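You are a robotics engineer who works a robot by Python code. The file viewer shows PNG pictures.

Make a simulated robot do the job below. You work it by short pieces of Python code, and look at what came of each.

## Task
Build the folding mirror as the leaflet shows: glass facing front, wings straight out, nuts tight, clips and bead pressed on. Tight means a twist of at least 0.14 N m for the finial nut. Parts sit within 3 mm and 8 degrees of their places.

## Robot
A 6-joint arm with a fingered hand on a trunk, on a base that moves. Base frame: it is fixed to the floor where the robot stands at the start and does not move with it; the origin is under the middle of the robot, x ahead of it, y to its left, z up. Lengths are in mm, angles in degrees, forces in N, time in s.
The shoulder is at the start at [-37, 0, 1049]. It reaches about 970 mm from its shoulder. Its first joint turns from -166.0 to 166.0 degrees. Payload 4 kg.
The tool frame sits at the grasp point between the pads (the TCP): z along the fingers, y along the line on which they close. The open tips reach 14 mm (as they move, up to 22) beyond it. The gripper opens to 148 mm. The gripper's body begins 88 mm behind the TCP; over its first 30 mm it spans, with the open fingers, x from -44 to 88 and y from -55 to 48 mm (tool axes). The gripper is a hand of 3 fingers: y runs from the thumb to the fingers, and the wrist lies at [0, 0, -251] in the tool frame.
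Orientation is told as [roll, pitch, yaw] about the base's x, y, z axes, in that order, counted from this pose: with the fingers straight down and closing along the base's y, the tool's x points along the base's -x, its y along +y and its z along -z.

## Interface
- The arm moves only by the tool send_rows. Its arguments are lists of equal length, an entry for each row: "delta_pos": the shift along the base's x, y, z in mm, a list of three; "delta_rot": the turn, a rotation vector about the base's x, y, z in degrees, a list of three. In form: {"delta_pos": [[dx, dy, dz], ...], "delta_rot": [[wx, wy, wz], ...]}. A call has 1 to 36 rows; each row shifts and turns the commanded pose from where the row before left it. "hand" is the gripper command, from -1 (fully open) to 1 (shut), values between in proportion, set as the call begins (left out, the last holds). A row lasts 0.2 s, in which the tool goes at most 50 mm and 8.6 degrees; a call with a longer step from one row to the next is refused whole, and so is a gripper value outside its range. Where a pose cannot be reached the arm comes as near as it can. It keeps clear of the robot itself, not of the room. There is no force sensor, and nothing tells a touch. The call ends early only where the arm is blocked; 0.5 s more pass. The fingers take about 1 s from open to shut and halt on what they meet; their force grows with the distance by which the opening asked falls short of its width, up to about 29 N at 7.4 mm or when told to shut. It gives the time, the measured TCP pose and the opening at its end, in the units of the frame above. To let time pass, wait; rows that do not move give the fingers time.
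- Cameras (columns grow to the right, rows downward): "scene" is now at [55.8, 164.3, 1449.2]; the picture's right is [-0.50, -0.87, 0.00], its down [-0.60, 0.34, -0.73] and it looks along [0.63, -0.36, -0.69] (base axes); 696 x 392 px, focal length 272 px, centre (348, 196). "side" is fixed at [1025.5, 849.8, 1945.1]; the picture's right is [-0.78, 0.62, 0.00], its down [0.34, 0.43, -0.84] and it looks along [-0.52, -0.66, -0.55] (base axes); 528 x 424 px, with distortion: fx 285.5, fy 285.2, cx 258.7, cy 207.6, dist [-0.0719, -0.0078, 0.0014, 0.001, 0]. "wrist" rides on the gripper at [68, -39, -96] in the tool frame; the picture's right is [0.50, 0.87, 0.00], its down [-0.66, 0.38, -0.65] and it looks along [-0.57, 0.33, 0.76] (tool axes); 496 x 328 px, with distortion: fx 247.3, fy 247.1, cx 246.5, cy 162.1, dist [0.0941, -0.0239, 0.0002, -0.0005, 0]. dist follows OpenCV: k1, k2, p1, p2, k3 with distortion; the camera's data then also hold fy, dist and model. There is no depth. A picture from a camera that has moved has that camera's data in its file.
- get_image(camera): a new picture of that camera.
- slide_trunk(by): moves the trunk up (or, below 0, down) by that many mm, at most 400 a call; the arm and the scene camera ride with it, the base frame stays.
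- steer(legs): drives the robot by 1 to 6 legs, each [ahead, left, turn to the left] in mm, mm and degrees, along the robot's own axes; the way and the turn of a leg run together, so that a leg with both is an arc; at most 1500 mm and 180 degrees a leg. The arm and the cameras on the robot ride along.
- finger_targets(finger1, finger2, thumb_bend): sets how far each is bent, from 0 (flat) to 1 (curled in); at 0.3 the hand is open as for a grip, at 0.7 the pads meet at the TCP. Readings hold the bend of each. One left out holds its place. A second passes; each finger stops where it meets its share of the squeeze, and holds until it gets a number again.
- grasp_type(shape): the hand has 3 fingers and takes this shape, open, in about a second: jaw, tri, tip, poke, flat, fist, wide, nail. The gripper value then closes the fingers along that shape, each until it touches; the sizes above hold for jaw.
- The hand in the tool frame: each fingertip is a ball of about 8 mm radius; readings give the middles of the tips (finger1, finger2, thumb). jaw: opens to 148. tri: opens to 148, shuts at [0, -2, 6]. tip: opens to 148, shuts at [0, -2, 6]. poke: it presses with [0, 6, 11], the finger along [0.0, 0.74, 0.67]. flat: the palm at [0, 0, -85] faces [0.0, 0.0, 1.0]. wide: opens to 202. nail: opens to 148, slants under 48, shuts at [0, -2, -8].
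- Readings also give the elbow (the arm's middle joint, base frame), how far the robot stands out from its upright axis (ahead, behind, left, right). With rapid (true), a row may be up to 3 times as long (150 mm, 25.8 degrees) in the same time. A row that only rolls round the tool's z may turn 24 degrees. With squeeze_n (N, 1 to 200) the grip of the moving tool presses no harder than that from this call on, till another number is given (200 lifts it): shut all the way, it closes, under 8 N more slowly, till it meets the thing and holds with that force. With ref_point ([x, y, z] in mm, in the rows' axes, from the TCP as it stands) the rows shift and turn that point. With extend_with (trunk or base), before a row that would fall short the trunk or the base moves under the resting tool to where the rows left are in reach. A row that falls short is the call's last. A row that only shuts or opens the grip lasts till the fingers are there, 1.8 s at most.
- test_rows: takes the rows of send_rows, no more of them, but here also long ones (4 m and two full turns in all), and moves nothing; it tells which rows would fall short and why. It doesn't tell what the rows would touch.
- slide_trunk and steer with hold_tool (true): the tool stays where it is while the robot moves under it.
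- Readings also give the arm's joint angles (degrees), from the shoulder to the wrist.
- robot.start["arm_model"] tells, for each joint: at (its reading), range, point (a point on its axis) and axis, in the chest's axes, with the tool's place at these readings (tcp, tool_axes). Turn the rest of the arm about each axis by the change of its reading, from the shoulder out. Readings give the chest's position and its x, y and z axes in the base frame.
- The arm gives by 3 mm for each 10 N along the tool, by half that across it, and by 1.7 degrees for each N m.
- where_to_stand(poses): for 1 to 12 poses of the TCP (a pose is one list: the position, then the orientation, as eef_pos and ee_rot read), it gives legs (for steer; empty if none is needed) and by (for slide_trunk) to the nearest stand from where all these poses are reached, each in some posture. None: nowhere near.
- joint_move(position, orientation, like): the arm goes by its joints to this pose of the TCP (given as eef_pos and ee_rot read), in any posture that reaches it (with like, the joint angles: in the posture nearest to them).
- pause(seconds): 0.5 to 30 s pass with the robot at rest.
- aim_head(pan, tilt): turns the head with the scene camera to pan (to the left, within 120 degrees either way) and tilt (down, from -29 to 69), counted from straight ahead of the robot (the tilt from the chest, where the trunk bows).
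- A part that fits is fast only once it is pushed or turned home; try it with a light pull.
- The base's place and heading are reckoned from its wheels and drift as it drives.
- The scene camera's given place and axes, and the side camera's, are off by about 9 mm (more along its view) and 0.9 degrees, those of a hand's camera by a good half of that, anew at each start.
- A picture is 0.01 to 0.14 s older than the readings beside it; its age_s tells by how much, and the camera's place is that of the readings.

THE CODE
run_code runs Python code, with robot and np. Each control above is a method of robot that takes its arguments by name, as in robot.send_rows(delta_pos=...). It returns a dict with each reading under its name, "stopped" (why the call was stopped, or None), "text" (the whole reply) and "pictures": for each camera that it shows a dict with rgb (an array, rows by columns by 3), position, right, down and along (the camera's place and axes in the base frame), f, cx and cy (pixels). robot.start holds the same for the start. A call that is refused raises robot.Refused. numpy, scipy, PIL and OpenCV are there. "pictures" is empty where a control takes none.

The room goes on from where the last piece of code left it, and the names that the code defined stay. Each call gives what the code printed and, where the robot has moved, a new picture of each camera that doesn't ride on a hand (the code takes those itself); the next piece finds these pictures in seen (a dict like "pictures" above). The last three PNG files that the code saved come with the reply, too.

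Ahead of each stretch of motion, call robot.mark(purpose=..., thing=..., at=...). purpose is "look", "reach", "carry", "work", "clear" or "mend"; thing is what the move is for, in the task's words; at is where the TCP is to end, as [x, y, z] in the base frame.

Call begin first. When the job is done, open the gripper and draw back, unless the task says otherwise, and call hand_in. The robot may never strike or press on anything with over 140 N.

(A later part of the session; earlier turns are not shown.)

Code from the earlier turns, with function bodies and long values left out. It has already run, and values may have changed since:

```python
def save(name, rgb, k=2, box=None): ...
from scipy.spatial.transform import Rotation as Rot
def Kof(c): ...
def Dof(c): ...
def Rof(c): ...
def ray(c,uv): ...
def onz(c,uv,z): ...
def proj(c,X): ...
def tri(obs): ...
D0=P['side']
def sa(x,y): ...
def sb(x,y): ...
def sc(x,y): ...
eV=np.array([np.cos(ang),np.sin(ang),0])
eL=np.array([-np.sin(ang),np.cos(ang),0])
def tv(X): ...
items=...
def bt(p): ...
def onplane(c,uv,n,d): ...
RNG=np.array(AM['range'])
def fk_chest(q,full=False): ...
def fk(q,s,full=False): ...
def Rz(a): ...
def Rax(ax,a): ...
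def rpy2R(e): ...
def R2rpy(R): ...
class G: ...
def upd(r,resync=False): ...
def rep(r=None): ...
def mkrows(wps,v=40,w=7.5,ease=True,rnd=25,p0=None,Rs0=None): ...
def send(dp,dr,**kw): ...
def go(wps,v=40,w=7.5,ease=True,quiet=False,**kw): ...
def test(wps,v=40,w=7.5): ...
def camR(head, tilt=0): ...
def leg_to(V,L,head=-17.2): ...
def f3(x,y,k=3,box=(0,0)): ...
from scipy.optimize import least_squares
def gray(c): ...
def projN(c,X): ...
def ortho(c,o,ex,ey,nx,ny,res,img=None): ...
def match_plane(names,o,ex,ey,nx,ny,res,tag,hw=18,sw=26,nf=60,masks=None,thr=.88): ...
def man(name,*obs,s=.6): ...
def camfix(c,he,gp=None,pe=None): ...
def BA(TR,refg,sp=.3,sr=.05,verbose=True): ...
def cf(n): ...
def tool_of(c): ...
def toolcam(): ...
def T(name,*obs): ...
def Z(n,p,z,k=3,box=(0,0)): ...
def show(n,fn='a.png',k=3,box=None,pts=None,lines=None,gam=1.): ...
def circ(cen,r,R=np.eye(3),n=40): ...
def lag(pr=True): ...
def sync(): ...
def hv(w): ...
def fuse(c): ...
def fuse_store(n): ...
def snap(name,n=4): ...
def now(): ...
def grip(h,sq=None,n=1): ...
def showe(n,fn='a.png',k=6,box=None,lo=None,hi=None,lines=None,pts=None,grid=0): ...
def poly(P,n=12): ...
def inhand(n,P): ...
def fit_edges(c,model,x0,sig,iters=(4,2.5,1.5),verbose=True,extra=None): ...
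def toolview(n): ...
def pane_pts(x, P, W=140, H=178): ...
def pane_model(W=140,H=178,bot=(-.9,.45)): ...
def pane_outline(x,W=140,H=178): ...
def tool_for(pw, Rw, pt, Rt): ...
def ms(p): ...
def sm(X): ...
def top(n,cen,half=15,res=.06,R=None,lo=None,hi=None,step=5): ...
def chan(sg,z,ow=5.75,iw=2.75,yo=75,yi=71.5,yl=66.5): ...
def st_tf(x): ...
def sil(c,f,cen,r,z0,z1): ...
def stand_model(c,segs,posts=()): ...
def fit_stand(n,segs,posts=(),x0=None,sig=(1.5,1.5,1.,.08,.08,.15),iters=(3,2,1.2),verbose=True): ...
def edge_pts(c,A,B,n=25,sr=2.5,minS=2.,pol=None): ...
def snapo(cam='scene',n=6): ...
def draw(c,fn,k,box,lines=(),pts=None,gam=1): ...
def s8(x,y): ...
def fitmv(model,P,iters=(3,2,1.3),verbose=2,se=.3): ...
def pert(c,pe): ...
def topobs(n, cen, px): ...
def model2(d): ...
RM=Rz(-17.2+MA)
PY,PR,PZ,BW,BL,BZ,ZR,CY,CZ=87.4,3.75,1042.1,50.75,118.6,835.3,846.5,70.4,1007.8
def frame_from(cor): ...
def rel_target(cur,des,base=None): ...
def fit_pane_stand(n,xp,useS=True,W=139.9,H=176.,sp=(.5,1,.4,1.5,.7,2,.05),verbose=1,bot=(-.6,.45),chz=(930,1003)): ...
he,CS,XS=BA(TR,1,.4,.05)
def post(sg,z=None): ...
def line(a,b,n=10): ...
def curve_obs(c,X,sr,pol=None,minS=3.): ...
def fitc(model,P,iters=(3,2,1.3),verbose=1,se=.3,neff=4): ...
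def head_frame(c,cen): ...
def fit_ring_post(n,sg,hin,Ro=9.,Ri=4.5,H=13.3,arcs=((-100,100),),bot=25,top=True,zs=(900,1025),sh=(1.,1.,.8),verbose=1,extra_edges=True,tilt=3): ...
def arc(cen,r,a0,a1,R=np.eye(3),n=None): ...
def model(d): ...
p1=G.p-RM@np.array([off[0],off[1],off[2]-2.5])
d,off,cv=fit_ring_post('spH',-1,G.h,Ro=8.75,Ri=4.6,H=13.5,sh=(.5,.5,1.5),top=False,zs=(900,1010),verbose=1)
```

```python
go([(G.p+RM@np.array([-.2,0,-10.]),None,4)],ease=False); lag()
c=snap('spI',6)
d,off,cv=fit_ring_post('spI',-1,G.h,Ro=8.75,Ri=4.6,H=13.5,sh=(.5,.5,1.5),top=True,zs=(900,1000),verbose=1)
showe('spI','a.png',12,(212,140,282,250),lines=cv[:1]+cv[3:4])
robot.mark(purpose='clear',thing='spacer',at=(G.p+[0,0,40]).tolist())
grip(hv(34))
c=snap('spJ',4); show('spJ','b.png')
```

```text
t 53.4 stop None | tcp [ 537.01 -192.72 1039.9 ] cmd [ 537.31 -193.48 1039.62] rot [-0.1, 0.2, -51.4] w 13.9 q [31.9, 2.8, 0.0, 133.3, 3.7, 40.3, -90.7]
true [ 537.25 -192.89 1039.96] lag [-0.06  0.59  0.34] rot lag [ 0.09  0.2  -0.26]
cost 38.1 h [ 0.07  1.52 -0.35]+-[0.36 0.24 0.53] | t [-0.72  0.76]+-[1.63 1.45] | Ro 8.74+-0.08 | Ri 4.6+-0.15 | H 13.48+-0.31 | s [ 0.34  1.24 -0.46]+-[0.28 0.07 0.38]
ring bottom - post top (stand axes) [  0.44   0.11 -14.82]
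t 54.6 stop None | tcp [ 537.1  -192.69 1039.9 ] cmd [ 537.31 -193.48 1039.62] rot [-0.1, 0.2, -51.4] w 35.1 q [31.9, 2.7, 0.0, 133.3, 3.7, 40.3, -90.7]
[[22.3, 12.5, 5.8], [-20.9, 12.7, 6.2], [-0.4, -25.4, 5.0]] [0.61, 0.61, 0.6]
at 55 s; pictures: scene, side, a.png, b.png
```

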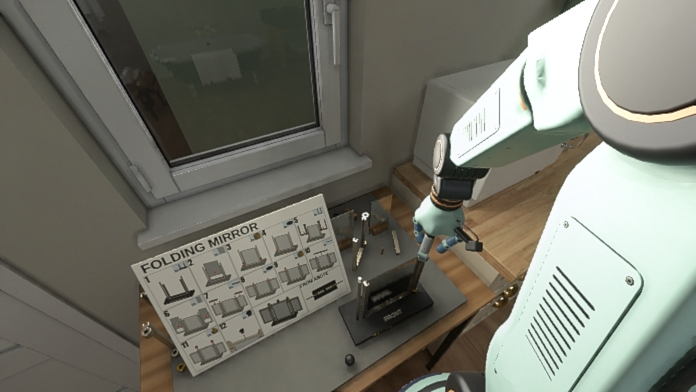

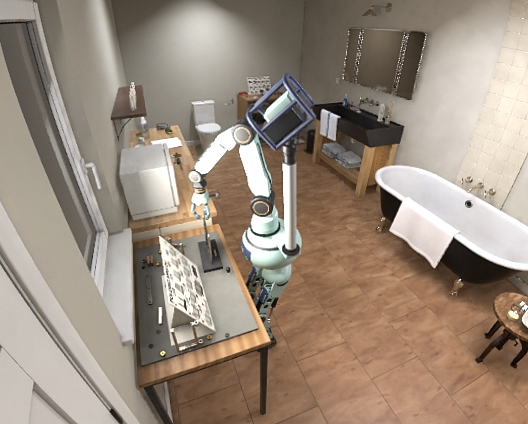

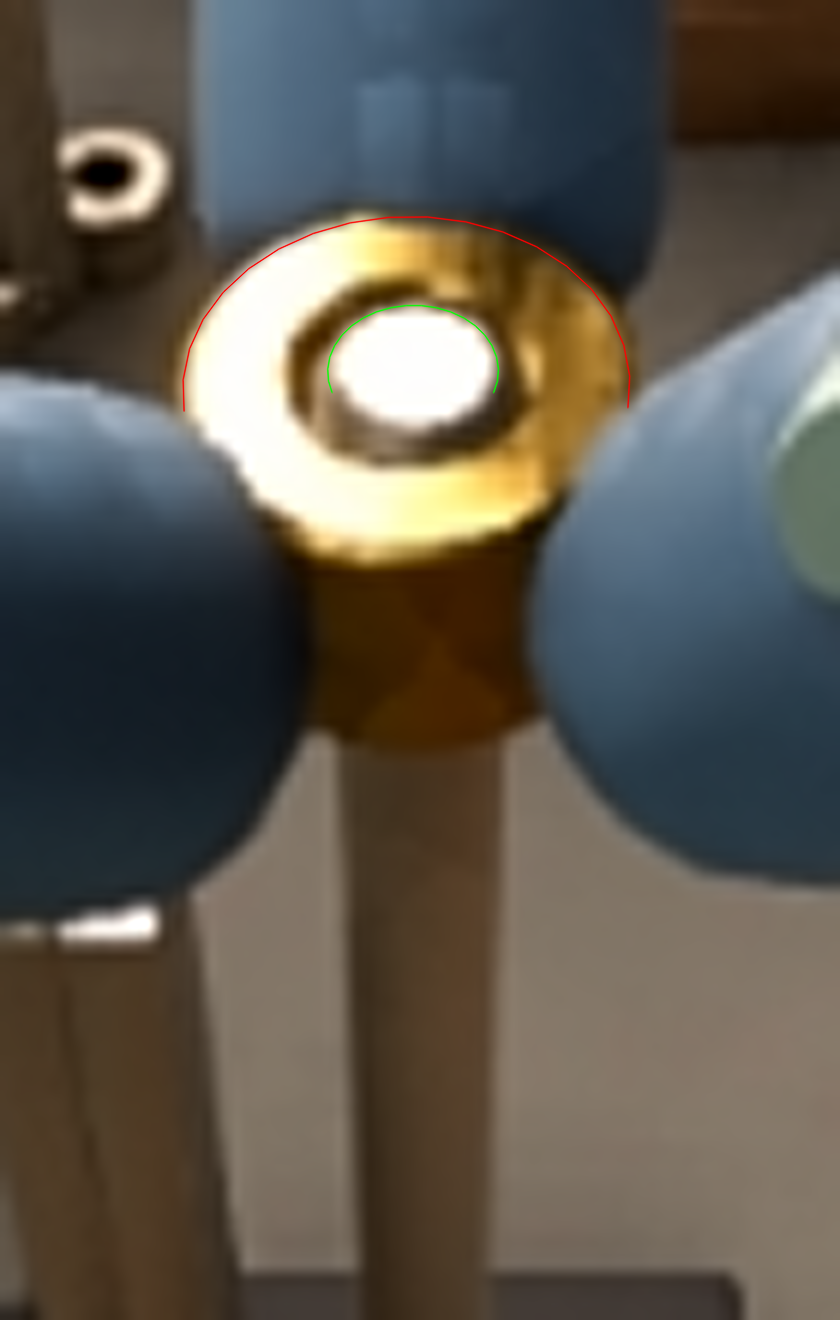

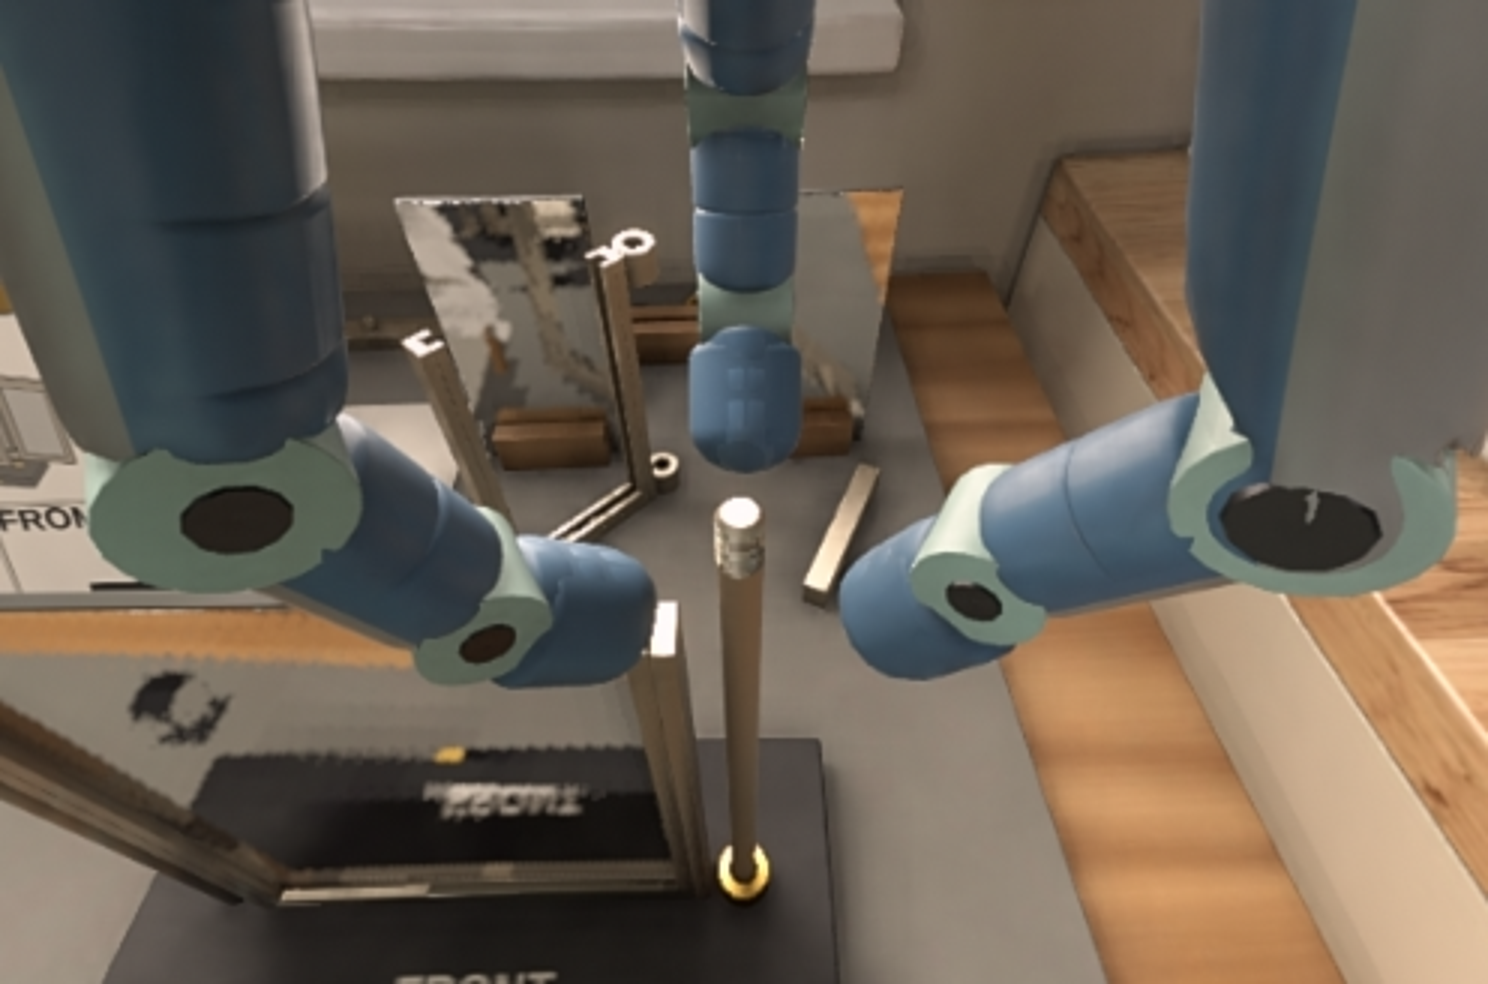

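```python
SCc=pert(camfix(snapo(),G.hs),G.Sp)
def skel(s):
    p,R,pts=fk(np.array(s['joint angles']),s,True); return p,R,pts
def rings(p,R,spec): return [circ(p+R[:,2]*z,r,R) for z,r in spec]
p,R,pts=skel(G.s)
def box_lines(a,b,up,hw,hh):
    d=(b-a)/np.linalg.norm(b-a); s=np.cross(d,up); s/=np.linalg.norm(s); u=np.cross(s,d)
    return [poly([a+i*hw*s+j*hh*u,b+i*hw*s+j*hh*u]) for i in(-1,1) for j in(-1,1)]
L_=rings(p,R,[(-88,48),(-136,35),(-165,35),(-200,40)])+[poly(pts[3:6])]
draw(SCc,'a.png',5,(380,20,640,290),L_)
SA=pert(camfix(G.pics['sceneA'],G.hs),G.Sp); p,R,pts=skel(G.pics['baseA']['s'])
draw(SA,'b.png',5,(360,10,600,290),rings(p,R,[(-88,48),(-136,35),(-165,35),(-200,40)])+[poly(pts[3:6])])
# finger joints from the wrist pictures
tc=toolcam(); u1=np.array([np.cos(np.radians(30)),np.sin(np.radians(30)),0]); n1=np.array([u1[1],-u1[0],0])
for nm,ps in dict(w14=[(337,500),(562,612)],w35=[(237,520),(487,642)],w56=[(123,533),(399,677)]).items():
    print(nm,[(round(X@u1,1),round(X[2],1)) for X in[onplane(tc,f3(*q),n1,10) for q in ps]])
```

```text
w14 [(np.float64(45.5), np.float64(-41.6)), (np.float64(31.5), np.float64(-12.5))]
w35 [(np.float64(52.2), np.float64(-43.1)), (np.float64(40.4), np.float64(-13.3))]
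w56 [(np.float64(58.3), np.float64(-45.4)), (np.float64(49.8), np.float64(-14.2))]
at 55 s; pictures: a.png, b.png
```

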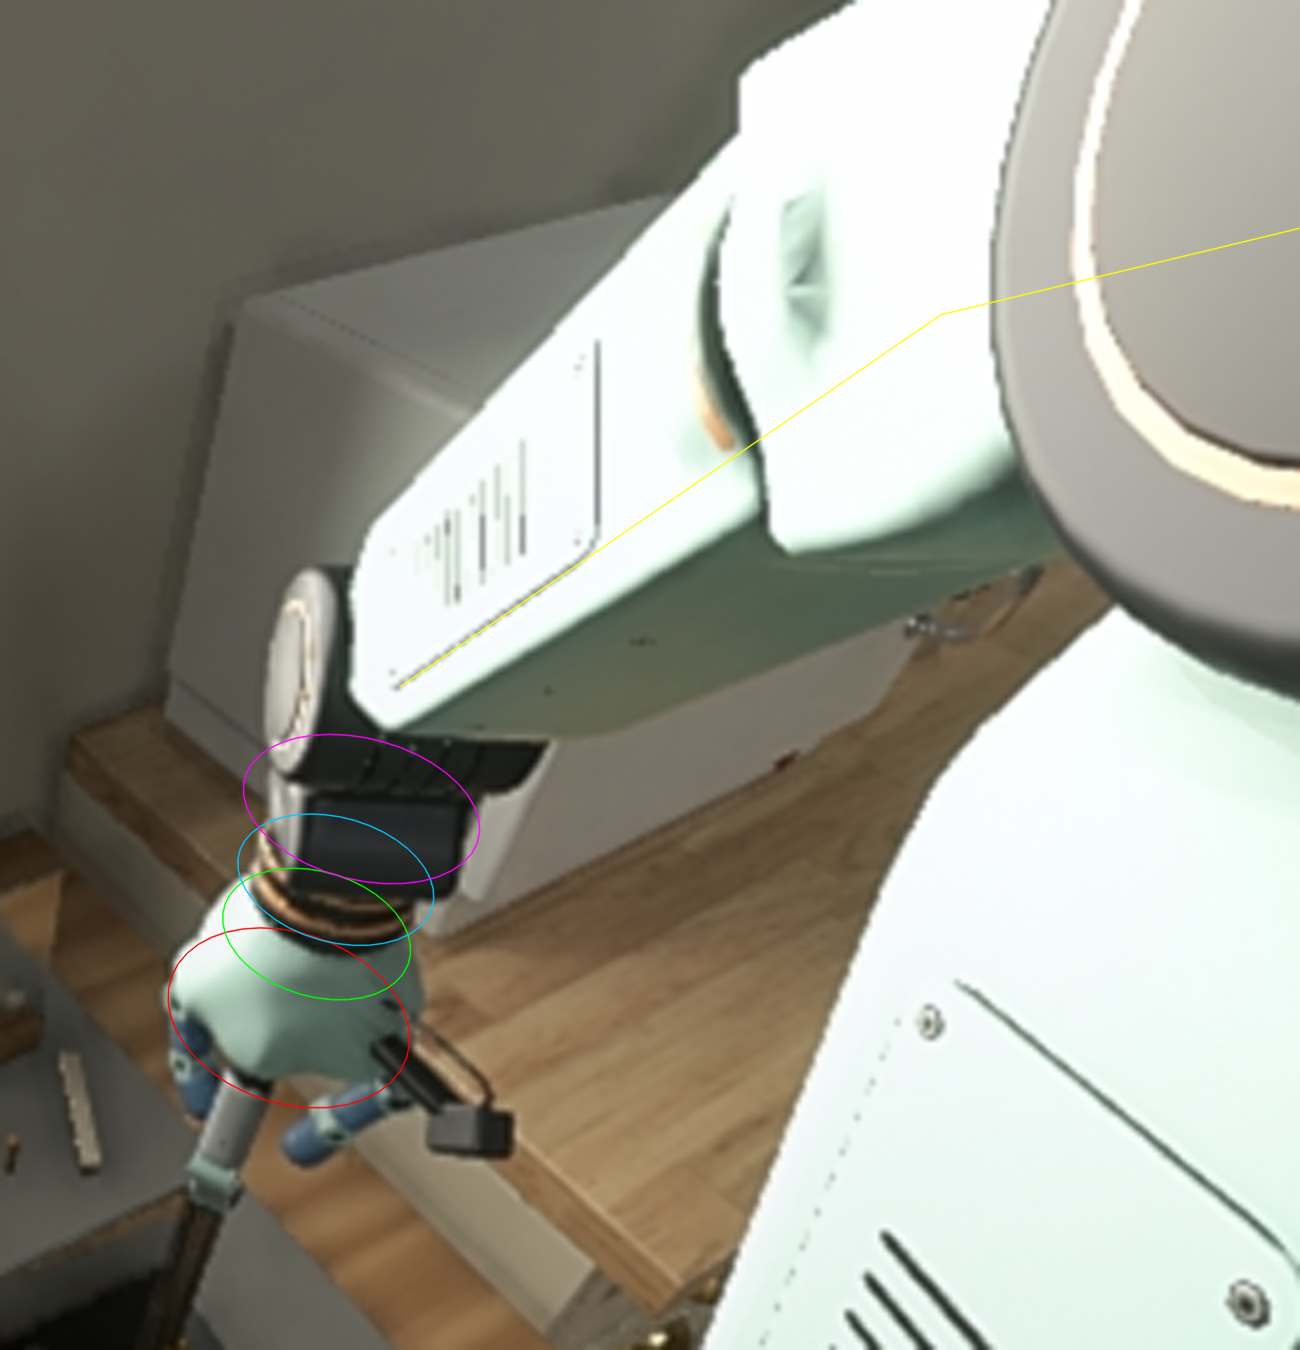

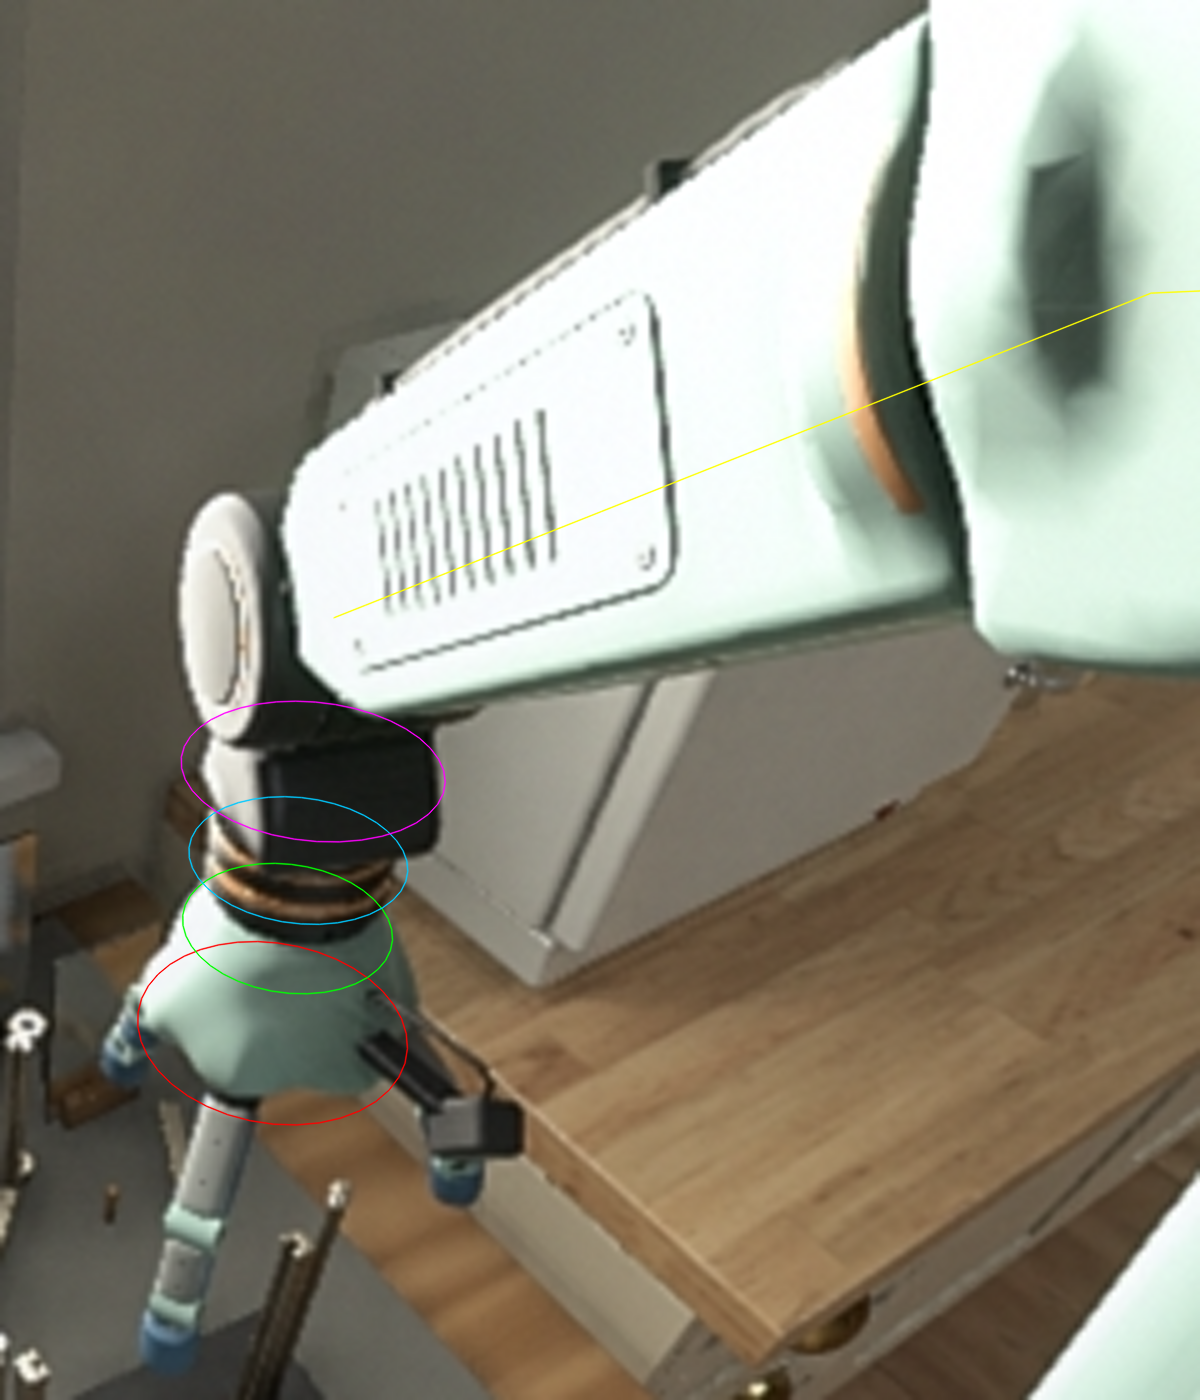

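```python
T('sill R bottom',('baseA',(1057,98)),('rearA',(884,240)),('spE',(886,134)),('spJ',(897,69)))
T('sill R top',('baseA',(1071,48)),('rearA',(892,195)),('spE',(891,88)))
T('counter',('spJ',(1058,155)),('gcB',(830,272)),('rearA',(1014,202)))
T('tableBR',('spJ',(988,271)),('gcB',(805,421)),('rearA',(943,317)))
LP=np.array([tv(XS[k]) for k in XS if k[:2] in('lf','lg')]); A_=np.c_[np.ones(len(LP)),LP[:,1],LP[:,2]-815]; co=np.linalg.lstsq(A_,LP[:,0],rcond=None)[0]; print('leaflet V = ',co.round(4).tolist(),np.std(A_@co-LP[:,0]))
def onleaf(c,uv):
    n=eV-co[1]*eL-co[2]*np.array([0,0,1]); return tv(onplane(c,uv,n,co[0]-815*co[2]))
print('leaf TR',onleaf(cf('leaf3'),f3(976,318)),'BR',onleaf(cf('baseA'),f3(599,661)))
print('leaf left edge',onleaf(cf('leaf1'),f3(330,975)),onleaf(cf('leaf1'),f3(316,10)))
# side camera against known points
cp=[(XS['matFL'],sb(741,642)),(bt((467.6,388.8,821)),sb(715,607)),(XS['wash1'],sb(587,676)),(post(1),sb(492,176)),(post(-1),sb(467,82)),(ms((BW,BL,BZ)),sb(471,353)),(ms((-BW,BL,BZ)),sb(564,335)),(ms((-BW,-BL,BZ)),sb(525,197)),(ms((BW,-BL,BZ)),sb(441,211)),(XS['matFR'],sb(534,156)),(bt(onleaf(cf('leaf3'),f3(976,318))),sb(247,180)),(XS['fin1']-[0,0,8],sb(240,318)),(XS['ring'],sb(292,192)),(XS['wingTip'],sb(355,220))]
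S=least_squares(lambda h:np.concatenate([(projN(camfix(D0,h),np.array([a for a,b in cp]))-np.array([b for a,b in cp])).ravel()/.4,h/[.9,.9,.9,7,7,12]]),np.zeros(6),loss='soft_l1'); G.hd=S.x; print(S.x,(S.fun[:-6]*.4).reshape(-1,2).round(1).tolist())
DC=camfix(snapo('side',10),G.hd)
for k,z in dict(nut2=820,ring=822,nut3=820,wash2=813,wash3=813,clip1a=820,clip1b=820,bar_a=816,bar_b=816,wash4=813,nut4=820,matBL=811,leafBL=815,leafback=813,bead=822).items(): print(k,tv(onz(DC,sb(*items[k]),z)))
print('leaf TL',onleaf(DC,sb(297,513)),'sill',[tv(onz(DC,sb(*p),982)) for p in [(115,700),(105,145),(65,722)]])
draw(DC,'a.png',10,(120,290,230,375),gam=.8)
draw(DC,'b.png',14,(125,235,195,290),gam=.8)
```

```text
sill R bottom [ 935.72 -312.3   953.29] [0.5, 0.6, 0.9, 0.9]
sill R top [ 936.76 -311.49  978.9 ] [1.3, 0.6, 0.9]
counter [ 967.38 -441.43  882.51] [0.9, 2.0, 2.4]
tableBR [ 964.28 -414.6   797.46] [0.8, 1.2, 1.1]
leaflet V =  [627.8888, 0.0158, 0.5683] 1.101203873139055
leaf TR [ 777.22  -47.22 1079.07] BR [629.92 -45.21 819.84]
leaf left edge [637.29 373.47 821.17] [ 776.04  370.77 1065.38]
[ 0.21 -0.46 -0.41  2.    0.63 -2.23] [[0.2, -0.3], [0.1, 0.4], [-0.5, 0.5], [0.1, -0.6], [0.0, -0.7], [-0.2, -0.3], [-0.1, -0.8], [-0.2, -0.1], [-0.2, 0.4], [0.0, 0.3], [1.0, 0.1], [0.5, -0.4], [-0.8, 0.7], [0.3, 0.4]]
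nut2 [668.86 390.96 820.  ]
ring [708.47 397.17 822.  ]
nut3 [867.94 394.95 820.  ]
wash2 [911.4  339.62 813.  ]
wash3 [872.98 281.48 813.  ]
clip1a [850.33 153.92 820.  ]
clip1b [860.84 248.83 820.  ]
bar_a [889.89 -77.38 816.  ]
bar_b [893.88 116.98 816.  ]
wash4 [ 910.98 -156.93  813.  ]
nut4 [ 906.06 -196.22  820.  ]
matBL [954.81 413.04 811.  ]
leafBL [637.96 369.48 815.  ]
leafback [829.43 364.71 813.  ]
bead [480.69  43.87 822.  ]
leaf TL [ 787.05  372.53 1084.69] sill [array([945.1 , 408.36, 982.  ]), array([ 932.99, -304.31,  982.  ]), array([981.13, 414.4 , 982.  ])]
at 55 s; pictures: a.png, b.png
```

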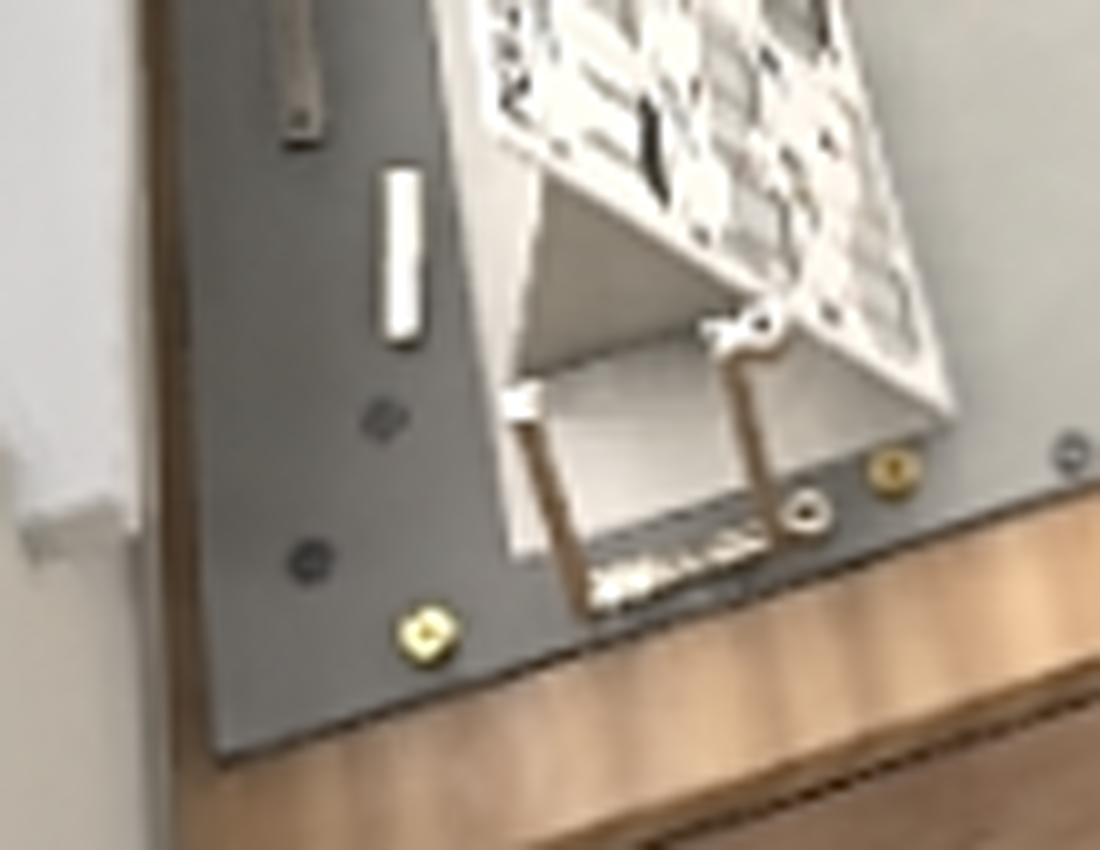

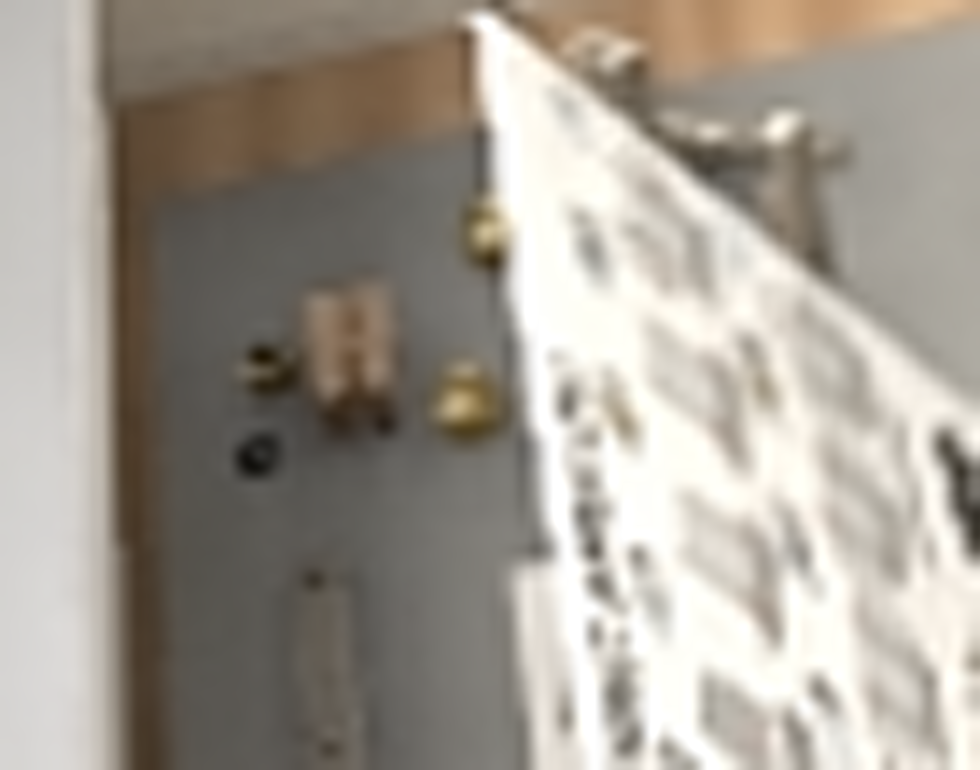

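```python
RT_=Rz(-17.2-0.9)
def obox(name,lo,hi,R=None,ref=(0,0)):
    # box given in table coordinates, turned with the table (-0.9 deg) about its middle
    lo=np.array(lo,float);hi=np.array(hi,float); return (name,bt((lo+hi)/2),RT_ if R is None else R,(hi-lo)/2)
tl=np.degrees(np.arctan(.5683))
OB={o[0]:o for o in[
 obox('sill',(941.5,-314,951),(1060,414,982)),obox('wall',(971,-900,0),(1100,900,960)),obox('window',(1015,-400,960),(1100,500,2000)),
 obox('wallR',(963,-900,900),(1100,-283,2000)),obox('wallL',(980,385,900),(1100,900,2000)),
 ('leaf',bt((708.5,163,948))+0,RT_@Rax([0,1,0],tl),np.array([3,210,154])),
 obox('leaffoot',(634,-46,805),(826,370,815)),obox('leafleg',(700,120,811),(822,285,900)),obox('leafleg2',(745,120,900),(800,285,1000)),
 obox('mat',(449,-325,800),(952,418,811.5)),obox('standC',(853,-199,811),(882,-146,834)),
 obox('g1',(778,-141,811),(784,-62,966)),obox('g2',(776,-281,811),(782,-202,965)),
 obox('stand1',(766,-128,811),(796,-75,834)),obox('stand2',(764,-268,811),(794,-215,834)),
 obox('wingRa',(680,-99,811),(695,-84,964)),obox('wingRb',(733,-172,811),(760,-145,964)),
 obox('wingLa',(698,387,811),(728,408,964)),obox('wingLb',(793,390,811),(808,405,964)),
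 obox('peg1',(688,-200,811),(697,-191,843)),obox('peg2',(686,-61,811),(695,-52,846)),
 ('mirror',ms((0,0,925)),RM,np.array([7,92,117])),('mbase',ms((0,0,823)),RM,np.array([51,119,12.5])),
 obox('counter',(430,-1200,0),(970,-442,880)),obox('fridge',(600,-900,880),(940,-505,1200))]}
FD=[np.array([np.cos(np.radians(a)),np.sin(np.radians(a)),0]) for a in(30,150,-90)]
def hand_pts(w,nail=False):
    P=[];lab=[]
    for u in FD:
        ch=[(w/2+8,6,9.3),(24.5+.45*w,-13,10),(41.3+.31*w,-43,12),(36,-88,11)]
        if nail: ch=G.nailchain(w)
        for a,b in zip(ch[:-1],ch[1:]):
            for t in np.linspace(0,1,5): r,z,rad=np.array(a)*(1-t)+np.array(b)*t; P.append(np.r_[u*r+[0,0,z],rad]); lab.append('finger')
    for z,r in[(-88,46),(-100,52),(-112,50),(-124,45),(-136,38),(-146,32),(-160,32),(-175,32),(-188,42),(-205,42),(-222,42)]:
        for a in np.radians(np.arange(0,360,15)): P.append([(r-3)*np.cos(a),(r-3)*np.sin(a),z,3]); lab.append('body%d'%z)
    P+= [[68,-39,-98,23],[50,-29,-110,12]]; lab+=['cam','cam']
    return np.array(P),lab
def ik(p,R,q,s):
    idx=[0,1,3,4,5,6]
    def res(x):
        qq=np.zeros(7);qq[idx]=x; pf,Rf=fk(qq,s); return np.r_[pf-p,Rot.from_matrix(Rf@R.T).as_rotvec()*300]
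    S=least_squares(res,np.array(q)[idx],method='lm'); qq=np.zeros(7);qq[idx]=S.x; return qq,np.linalg.norm(S.fun)
def arm_pts(q,s):
    p,R,pts=fk(q,s,True); P=[];lab=[]
    a=np.cross(pts[5]-pts[4],R[:,2]); a/=np.linalg.norm(a)+1e-9
    for t in(-22,0,22): P.append(np.r_[pts[5]+a*t,37]); lab.append('wrist')
    for t in np.linspace(.1,1,12): P.append(np.r_[pts[5]*(1-t)+pts[4]*t,39+8*t]); lab.append('forearm')
    for t in np.linspace(0,1,4): P.append(np.r_[pts[4]*(1-t)+pts[3]*t,52]); lab.append('elbow')
    return np.array(P),lab
def clear(p,R,w,q,s,skip=(),held=None,nail=False):
    H,l1=hand_pts(w,nail)
    if held is not None: H=np.vstack([H,held]); l1=l1+['held']*len(held)
    H=H.copy(); H[:,:3]=H[:,:3]@R.T+p; A,l2=arm_pts(q,s); P=np.vstack([H,A]); lab=l1+l2; out=[]
    for n,(nm,c,Rb,h) in OB.items():
        if n in skip: continue
        Y=np.abs((P[:,:3]-c)@Rb)-h; dd=np.linalg.norm(np.maximum(Y,0),axis=1)+np.minimum(Y.max(1),0)-P[:,3]; i=np.argmin(dd); out.append((round(float(dd[i]),1),n,lab[i]))
    return sorted(out)
def check(wps,wd,v=40,w=7.5,s=None,start=None,skip=(),held=None,nail=False,q=None,lim=25):
    s=s or G.s; p0,Rs0=start or (G.p,G.R); dp,dr,PP,RR=mkrows(wps,v/2,w/2,False,p0=p0,Rs0=Rs0); q=np.array(s['joint angles'] if q is None else q,float); best={};qs=[]
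    for i,(p,R) in enumerate(zip(PP,RR)):
        q,e=ik(p,R,q,s); qs.append(q)
        if e>1 or np.any(q<RNG[:,0]-1e-6) or np.any(q>RNG[:,1]+1e-6): print('  unreachable/limit at',tv(p),q.round(0),round(e,1)); break
        for d_,n,l in clear(p,R,wd,q,s,skip,held,nail):
            if d_<best.get(n,(1e9,))[0]: best[n]=(d_,l,tv(p).round(0).tolist())
    print('  ','; '.join(f'{n}:{b[0]} {b[1]}@{b[2]}' for n,b in sorted(best.items(),key=lambda x:x[1][0]) if b[0]<lim)); print('   q end',q.round(0))
    return q
def tR(head,tv_=0,tl_=0):  # camera heading; tv_: fingers lean away (+V), tl_: fingers lean left (+L)
    return Rax(eL,-tv_)@Rax(eV,tl_)@camR(head,0)
sp4=np.array([906,-196,830.])
for hd,ti in[(-20,7),(-20,9),(-25,8),(-30,8)]:
    Rg=tR(hd,ti); pg=bt(sp4)-Rg@np.array([0,0,7.])+[0,0,-7]
    print(hd,ti,tv(pg)); check([(pg,Rg)],28,start=(pg+[0,0,.1],Rg),q=[13,50,0,50,0,70,-50])
```

```text
-20 7 [ 905.15 -196.    829.95]
   sill:1.1 body-112@[905.0, -196.0, 830.0]; mat:1.1 finger@[905.0, -196.0, 830.0]; standC:4.1 finger@[905.0, -196.0, 830.0]; wall:9.1 finger@[905.0, -196.0, 830.0]; g1:23.3 cam@[905.0, -196.0, 830.0]
   q end [ 15.  62.   0.  64.   5.  42. -59.]
-20 9 [ 904.9  -196.    829.91]
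   mat:0.6 finger@[905.0, -196.0, 830.0]; sill:2.0 body-112@[905.0, -196.0, 830.0]; standC:4.1 finger@[905.0, -196.0, 830.0]; wall:11.0 finger@[905.0, -196.0, 830.0]; g1:20.7 cam@[905.0, -196.0, 830.0]; g2:24.4 cam@[905.0, -196.0, 830.0]
   q end [ 16.  61.   0.  67.   6.  39. -60.]
-25 8 [ 905.03 -196.    829.93]
   mat:0.7 finger@[905.0, -196.0, 830.0]; sill:1.0 body-112@[905.0, -196.0, 830.0]; standC:2.2 finger@[905.0, -196.0, 830.0]; wall:11.6 finger@[905.0, -196.0, 830.0]; g1:20.5 cam@[905.0, -196.0, 830.0]
   q end [ 15.  62.   0.  66.   5.  41. -54.]
-30 8 [ 905.03 -196.    829.93]
   standC:0.2 finger@[905.0, -196.0, 830.0]; mat:0.5 finger@[905.0, -196.0, 830.0]; sill:0.9 body-112@[905.0, -196.0, 830.0]; wall:13.5 finger@[905.0, -196.0, 830.0]; g1:20.7 cam@[905.0, -196.0, 830.0]
   q end [ 15.  62.   0.  66.   5.  41. -49.]
at 55 s; pictures: none, as the robot has not moved
```

```python
from scipy.optimize import minimize
_HP={}
def hclear(p,R,w,skip=(),nail=False,held=None):
    key=(w,nail)
    if key not in _HP: _HP[key]=hand_pts(w,nail)[0]
    H=_HP[key] if held is None else np.vstack([_HP[key],held]); P=H[:,:3]@R.T+p; out={}
    for n,(nm,c,Rb,h) in OB.items():
        if n in skip: continue
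        Y=np.abs((P-c)@Rb)-h; out[n]=float((np.linalg.norm(np.maximum(Y,0),axis=1)+np.minimum(Y.max(1),0)-H[:,3]).min())
    return out
x=np.array([890,-196,8,-20.])
for z in[845,860,880,900,920,945,970,1000]:
    def cost(y):
        cl=np.array(list(hclear(bt((y[0],y[1],z)),tR(y[3],y[2]),30).values()))
        return np.log(np.exp(-cl/3).sum())*3+.004*(y[1]+196)**2+.01*(y[2]-8)**2+.004*(y[3]+20)**2+.001*(y[0]-890)**2
    x=minimize(cost,x,method='Nelder-Mead',options=dict(xatol=.3,fatol=.02,initial_simplex=x+np.vstack([np.zeros(4),np.diag([8,8,3,6])]))).x
    print(z,x.round(0),[(k,round(v,1)) for k,v in sorted(hclear(bt((x[0],x[1],z)),tR(x[3],x[2]),30).items(),key=lambda a:a[1])[:3]])
```

```text
845 [ 903. -210.   17.  -28.] [('mat', 12.6), ('standC', 13.7), ('sill', 14.2)]
860 [ 900. -219.   18.  -39.] [('sill', 18.0), ('g1', 18.2), ('g2', 20.3)]
880 [ 878. -210.    4.  -30.] [('g1', 13.8), ('sill', 14.2), ('g2', 15.7)]
900 [ 845. -192.   -9.   -9.] [('g2', 26.6), ('sill', 26.6), ('wingRb', 29.2)]
920 [ 849. -204.    2.   -0.] [('sill', 27.7), ('g2', 27.9), ('g1', 31.2)]
945 [ 855. -208.   11.    2.] [('sill', 31.7), ('g2', 33.4), ('g1', 34.9)]
970 [ 853. -202.   12.    1.] [('sill', 40.2), ('g2', 41.5), ('g1', 44.0)]
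1000 [ 852. -200.   12.   -1.] [('sill', 53.5), ('g2', 54.3), ('g1', 59.0)]
at 55 s; pictures: none, as the robot has not moved
```

```python
sync()
wp=[(G.p+[0,0,40],None,25),(bt((600,-195,1090)),tR(-3,2),45),(bt((800,-200,1060)),tR(-3,10),48),(bt((850,-202,1000)),tR(-3,10),40),(bt((855,-203,935)),tR(-3,6),30)]
check(wp,36,skip=('mirror',)); test(wp)
robot.mark(purpose='reach',thing='spacer',at=bt((906,-196,830)).tolist())
go(wp,hand=hv(40)); lag()
c=snap('s4A'); show('s4A',gam=.8)
```

```text
true [ 537.31 -192.88 1039.97] lag [0.   0.6  0.35] rot lag [ 0.08  0.18 -0.26]
   sill:22.9 finger@[855.0, -203.0, 935.0]
   q end [ 17.  46.   0.  79.   5.  45. -78.]
13 every row is in reach
fingertips at the last pose, as now bent (base frame): [[752.0, -423.0, 927.0], [780.0, -455.0, 931.0], [738.0, -464.0, 928.0]]
t 57.6 stop None | tcp [ 857.63 -203.49  932.5 ] cmd [ 855. -203.  935.] rot [3.6, -5.4, -50.2] w 41.2 q [17.4, 45.8, 0.0, 79.4, 4.8, 44.3, -78.0]
true [ 856.51 -203.47  933.31] lag [ 1.51 -0.47 -1.69] rot lag [ 0.08 -0.45 -0.03]
at 58 s; pictures: scene, side, a.png
```

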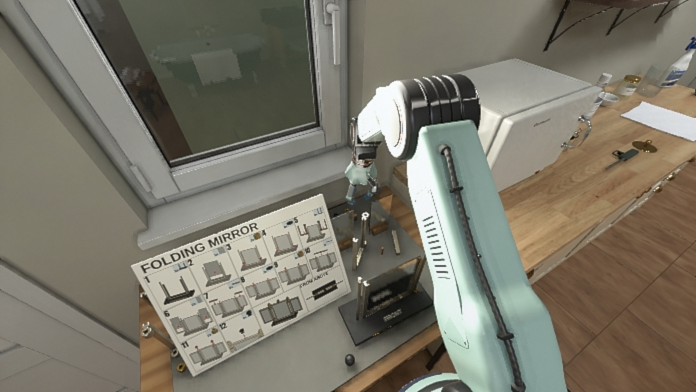

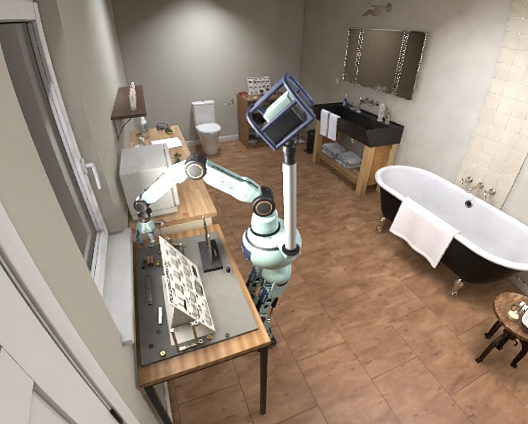

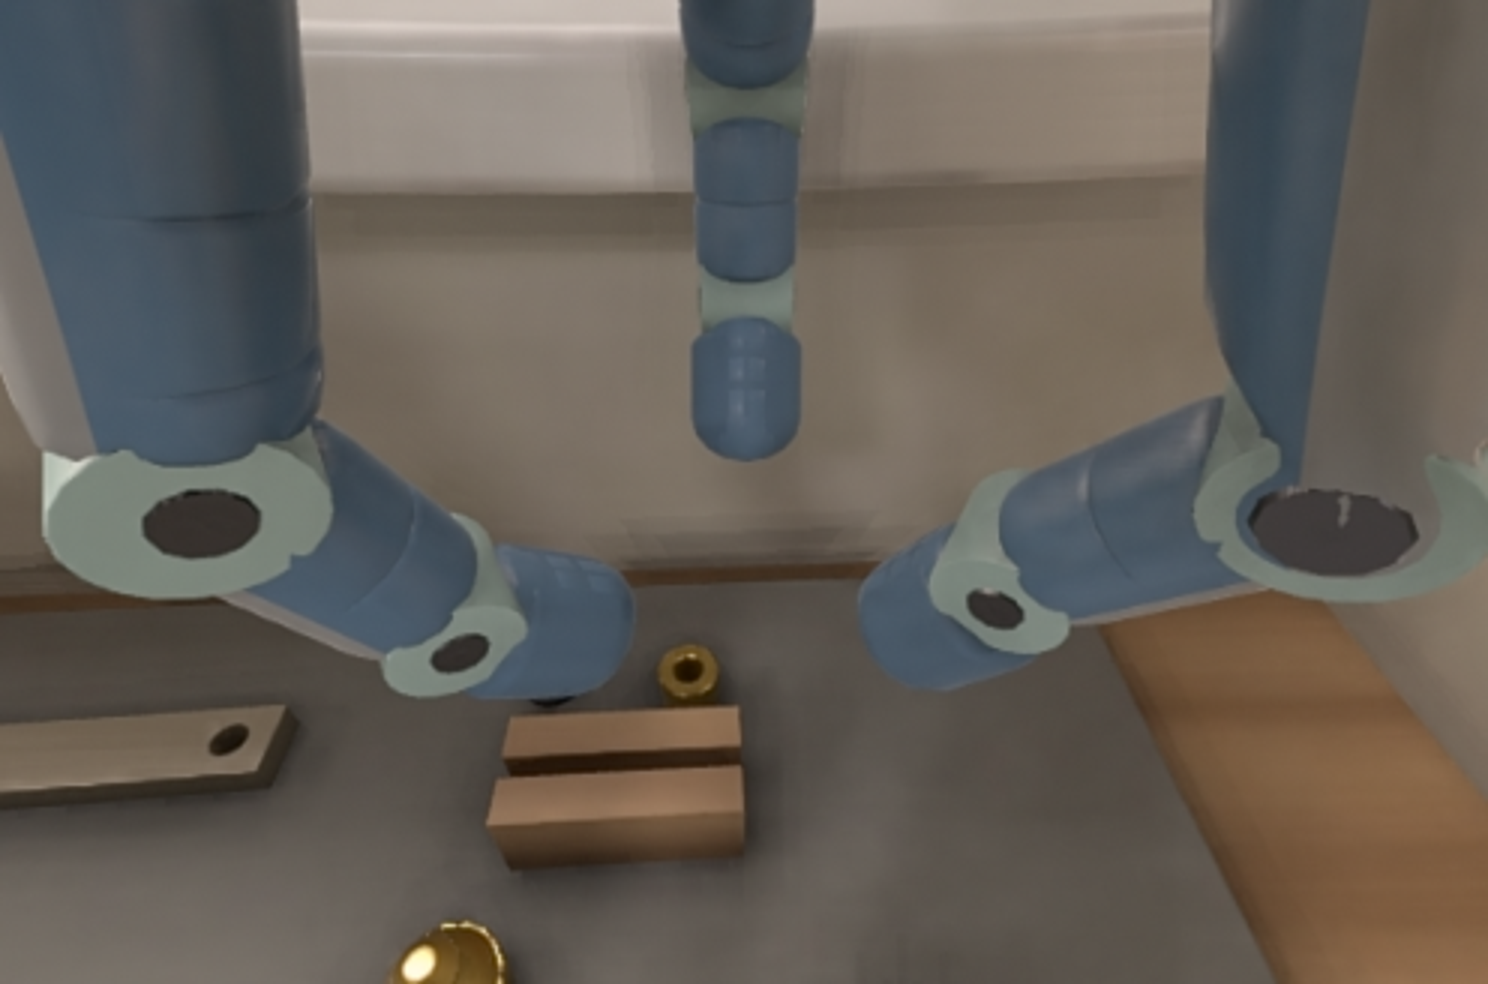

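```python
print('spacer',Z('s4A',(688,670),825.2),'washer front',Z('s4A',(551,705),811.5))
print('holder foot',Z('s4A',(511,869),811.5),Z('s4A',(743,855),811.5))
for z in(832,836,840): print(z,[Z('s4A',p,z) for p in[(487,823),(745,813),(509,717),(739,706)]])
T('holder FL top',('s4A',(487,823)),('gcB',(737,945)),('gcA',(706,812)))
T('barhole',('s4A',(229,740)),('gcA',(508,959)),('rearA',(512,671)))
T('barc1',('s4A',(286,705)),('gcA',(512,915)),('rearA',(524,645)))
T('barc2',('s4A',(257,769)),('gcA',(549,947)),('rearA',(539,677)))
c=cf('s4A')
for V in(936,938,940): print(V,[tv(onplane(c,f3(*p),eV,V)) for p in[(500,22),(500,52),(500,194),(1100,12),(1100,177)]])
print('table back',Z('s4A',(750,566),805),'mat back',Z('s4A',(750,582),811.5))
# sill lower edge as seen from far and near
for n,p in[('spJ',(500,79)),('spE',(500,146)),('baseA',(640,102)),('gcC',(400,490)),('rearA',(600,385))]:
    o,r=ray(cf(n),f3(*p)); print(n,[tv(o+r*(V-o@eV)/(r@eV)) for V in(936,940)])
```

```text
spacer [ 903.11 -187.89  825.2 ] washer front [ 902.67 -145.24  811.5 ]
holder foot [ 855.95 -142.16  811.5 ] [ 855.37 -201.83  811.5 ]
832 [array([ 858.63, -140.2 ,  832.  ]), array([ 856.81, -202.59,  832.  ]), array([ 886.82, -139.98,  832.  ]), array([ 886.04, -202.46,  832.  ])]
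836 [array([ 856.77, -141.5 ,  836.  ]), array([ 855.  , -202.53,  836.  ]), array([ 884.34, -141.29,  836.  ]), array([ 883.59, -202.4 ,  836.  ])]
840 [array([ 854.92, -142.8 ,  840.  ]), array([ 853.18, -202.47,  840.  ]), array([ 881.87, -142.6 ,  840.  ]), array([ 881.13, -202.34,  840.  ])]
holder FL top [ 857.59 -145.79  842.07] [4.2, 6.1, 1.9]
barhole [889.91 -64.5  825.01] [0.2, 0.4, 0.2]
barc1 [898.81 -75.46 825.84] [0.5, 0.5, 0.3]
barc2 [879.85 -75.54 825.6 ] [0.9, 0.3, 0.6]
936 [array([ 936.  , -163.69,  983.41]), array([ 936.  , -162.55,  978.85]), array([ 936.  , -156.3 ,  953.63]), array([ 936.  , -273.35,  982.54]), array([ 936.  , -283.47,  953.18])]
938 [array([ 938.  , -163.24,  983.02]), array([ 938.  , -162.09,  978.41]), array([ 938.  , -155.77,  952.88]), array([ 938.  , -274.26,  982.14]), array([ 938.  , -284.51,  952.42])]
940 [array([ 940.  , -162.8 ,  982.64]), array([ 940.  , -161.63,  977.96]), array([ 940.  , -155.23,  952.13]), array([ 940.  , -275.17,  981.74]), array([ 940.  , -285.54,  951.66])]
table back [ 961.46 -209.72  805.  ] mat back [ 948.01 -208.98  811.5 ]
spJ [array([936.  , -84.05, 954.69]), array([940.  , -83.18, 953.2 ])]
spE [array([936.  , -75.54, 952.5 ]), array([940.  , -74.57, 950.7 ])]
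baseA [array([936.  , -60.16, 955.26]), array([940.  , -59.61, 953.23])]
gcC [array([ 936.  , -160.09,  953.23]), array([ 940.  , -162.12,  949.04])]
rearA [array([ 936.  , -165.08,  952.99]), array([ 940.  , -165.97,  947.06])]
at 58 s; pictures: none, as the robot has not moved
```

```python
OB['standC']=obox('standC',(855.7,-202.3,811),(883,-142,837.5)); OB['sill']=obox('sill',(939.5,-314,953),(1060,414,983)); OB['wall']=obox('wall',(966,-900,0),(1100,900,960))
OB['bar']=obox('bar',(881,-76,811),(901,122,826)); OB['mat']=obox('mat',(449,-325,800),(952,418,812))
OB['sp4']=obox('sp4',(896,-195,811),(910,-181,825.2))
Rg=tR(-30,9)
def tcp_for(cen,R,z): # tips' middle over cen
    p=bt((cen[0],cen[1],z))-R@np.array([0,0,6.]); p[2]=z; return p
for cen,z,w_ in[((902,-201.5),850,50),((903,-201.5),833,50),((902,-211),832.5,50),((901,-212),830.5,18)]:
    print(cen,z,[(k,round(v,1)) for k,v in sorted(hclear(tcp_for(cen,Rg,z),Rg,w_).items(),key=lambda a:a[1])[:6]])
x=np.array([890,-205,12,-30.])
for z in[842,850,860,870,880,890,900,915]:
    def cost(y):
        cl=np.array(list(hclear(bt((y[0],y[1],z)),tR(y[3],y[2]),50).values()))
        return np.log(np.exp(-cl/3).sum())*3+.02*(y[1]+203)**2+.01*(y[2]-9)**2+.004*(y[3]+30)**2+.003*(y[0]-900)**2
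    x=minimize(cost,x,method='Nelder-Mead',options=dict(xatol=.3,fatol=.02,initial_simplex=x+np.vstack([np.zeros(4),np.diag([8,8,3,6])]))).x
    print(z,x.round(0),[(k,round(v,1)) for k,v in sorted(hclear(bt((x[0],x[1],z)),tR(x[3],x[2]),50).items(),key=lambda a:a[1])[:3]])
```

```text
(902, -201.5) 850 [('sill', -1.3), ('standC', 6.6), ('wall', 7.4), ('sp4', 13.3), ('g1', 18.2), ('mat', 18.3)]
(903, -201.5) 833 [('mat', 1.3), ('sill', 2.0), ('sp4', 3.3), ('wall', 6.4), ('standC', 6.4), ('g1', 19.1)]
(902, -211) 832.5 [('sp4', -6.0), ('mat', 0.8), ('sill', 3.0), ('standC', 7.0), ('wall', 7.2), ('g1', 23.8)]
(901, -212) 830.5 [('sp4', -9.3), ('mat', 1.0), ('sill', 4.9), ('standC', 6.1), ('wall', 16.8), ('g2', 22.6)]
842 [ 899. -202.   13.  -30.] [('sp4', 6.7), ('standC', 7.1), ('mat', 8.3)]
850 [ 900. -207.   16.  -31.] [('sp4', 11.1), ('standC', 11.5), ('g1', 12.8)]
860 [ 898. -210.   16.  -32.] [('g1', 13.6), ('sill', 14.0), ('standC', 15.5)]
870 [ 895. -210.   14.  -46.] [('sill', 14.0), ('g1', 14.1), ('standC', 15.2)]
880 [ 887. -203.   13.  -61.] [('standC', 20.0), ('sill', 20.7), ('g1', 21.9)]
890 [ 885. -203.   11.  -61.] [('sill', 22.5), ('g1', 24.1), ('g2', 26.2)]
900 [ 882. -203.   10.  -61.] [('sill', 21.8), ('g2', 23.7), ('g1', 26.8)]
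915 [ 884. -203.   14.  -61.] [('sill', 22.6), ('g2', 23.5), ('g1', 29.9)]
at 58 s; pictures: none, as the robot has not moved
```

```python
sync()
wp=[(bt((862,-204,907)),tR(-14,4)),(bt((879,-206,881)),tR(-33,8)),(bt((896,-207,860)),tR(-32,14.5)),(bt((899,-202.5,846)),tR(-30,13))]
check(wp,50,v=16,w=5)
go(wp,v=16,w=6,hand=hv(50)); lag()
c=snap('s4B'); show('s4B',gam=.7)
```

```text
true [ 856.51 -203.47  933.31] lag [ 1.51 -0.47 -1.69] rot lag [ 0.08 -0.45 -0.03]
   g1:5.6 cam@[881.0, -206.0, 879.0]; standC:7.4 finger@[899.0, -202.0, 846.0]; sill:7.7 finger@[867.0, -205.0, 899.0]; sp4:9.5 finger@[899.0, -202.0, 846.0]; g2:11.2 cam@[869.0, -205.0, 896.0]; wingRb:12.3 cam@[871.0, -205.0, 893.0]; mat:12.4 finger@[899.0, -202.0, 846.0]; wall:13.0 finger@[899.0, -202.0, 846.0]
   q end [ 17.  57.   0.  74.   9.  32. -54.]
t 60.0 stop None | tcp [ 898.15 -203.2   847.6 ] cmd [ 899.  -202.5  846. ] rot [10.9, -6.4, -77.7] w 50.5 q [16.6, 56.8, 0.0, 73.9, 9.0, 33.0, -53.9]
true [ 898.15 -203.36  847.83] lag [-0.85 -0.86  1.83] rot lag [-0.08  0.39 -0.08]
at 60 s; pictures: scene, side, a.png
```

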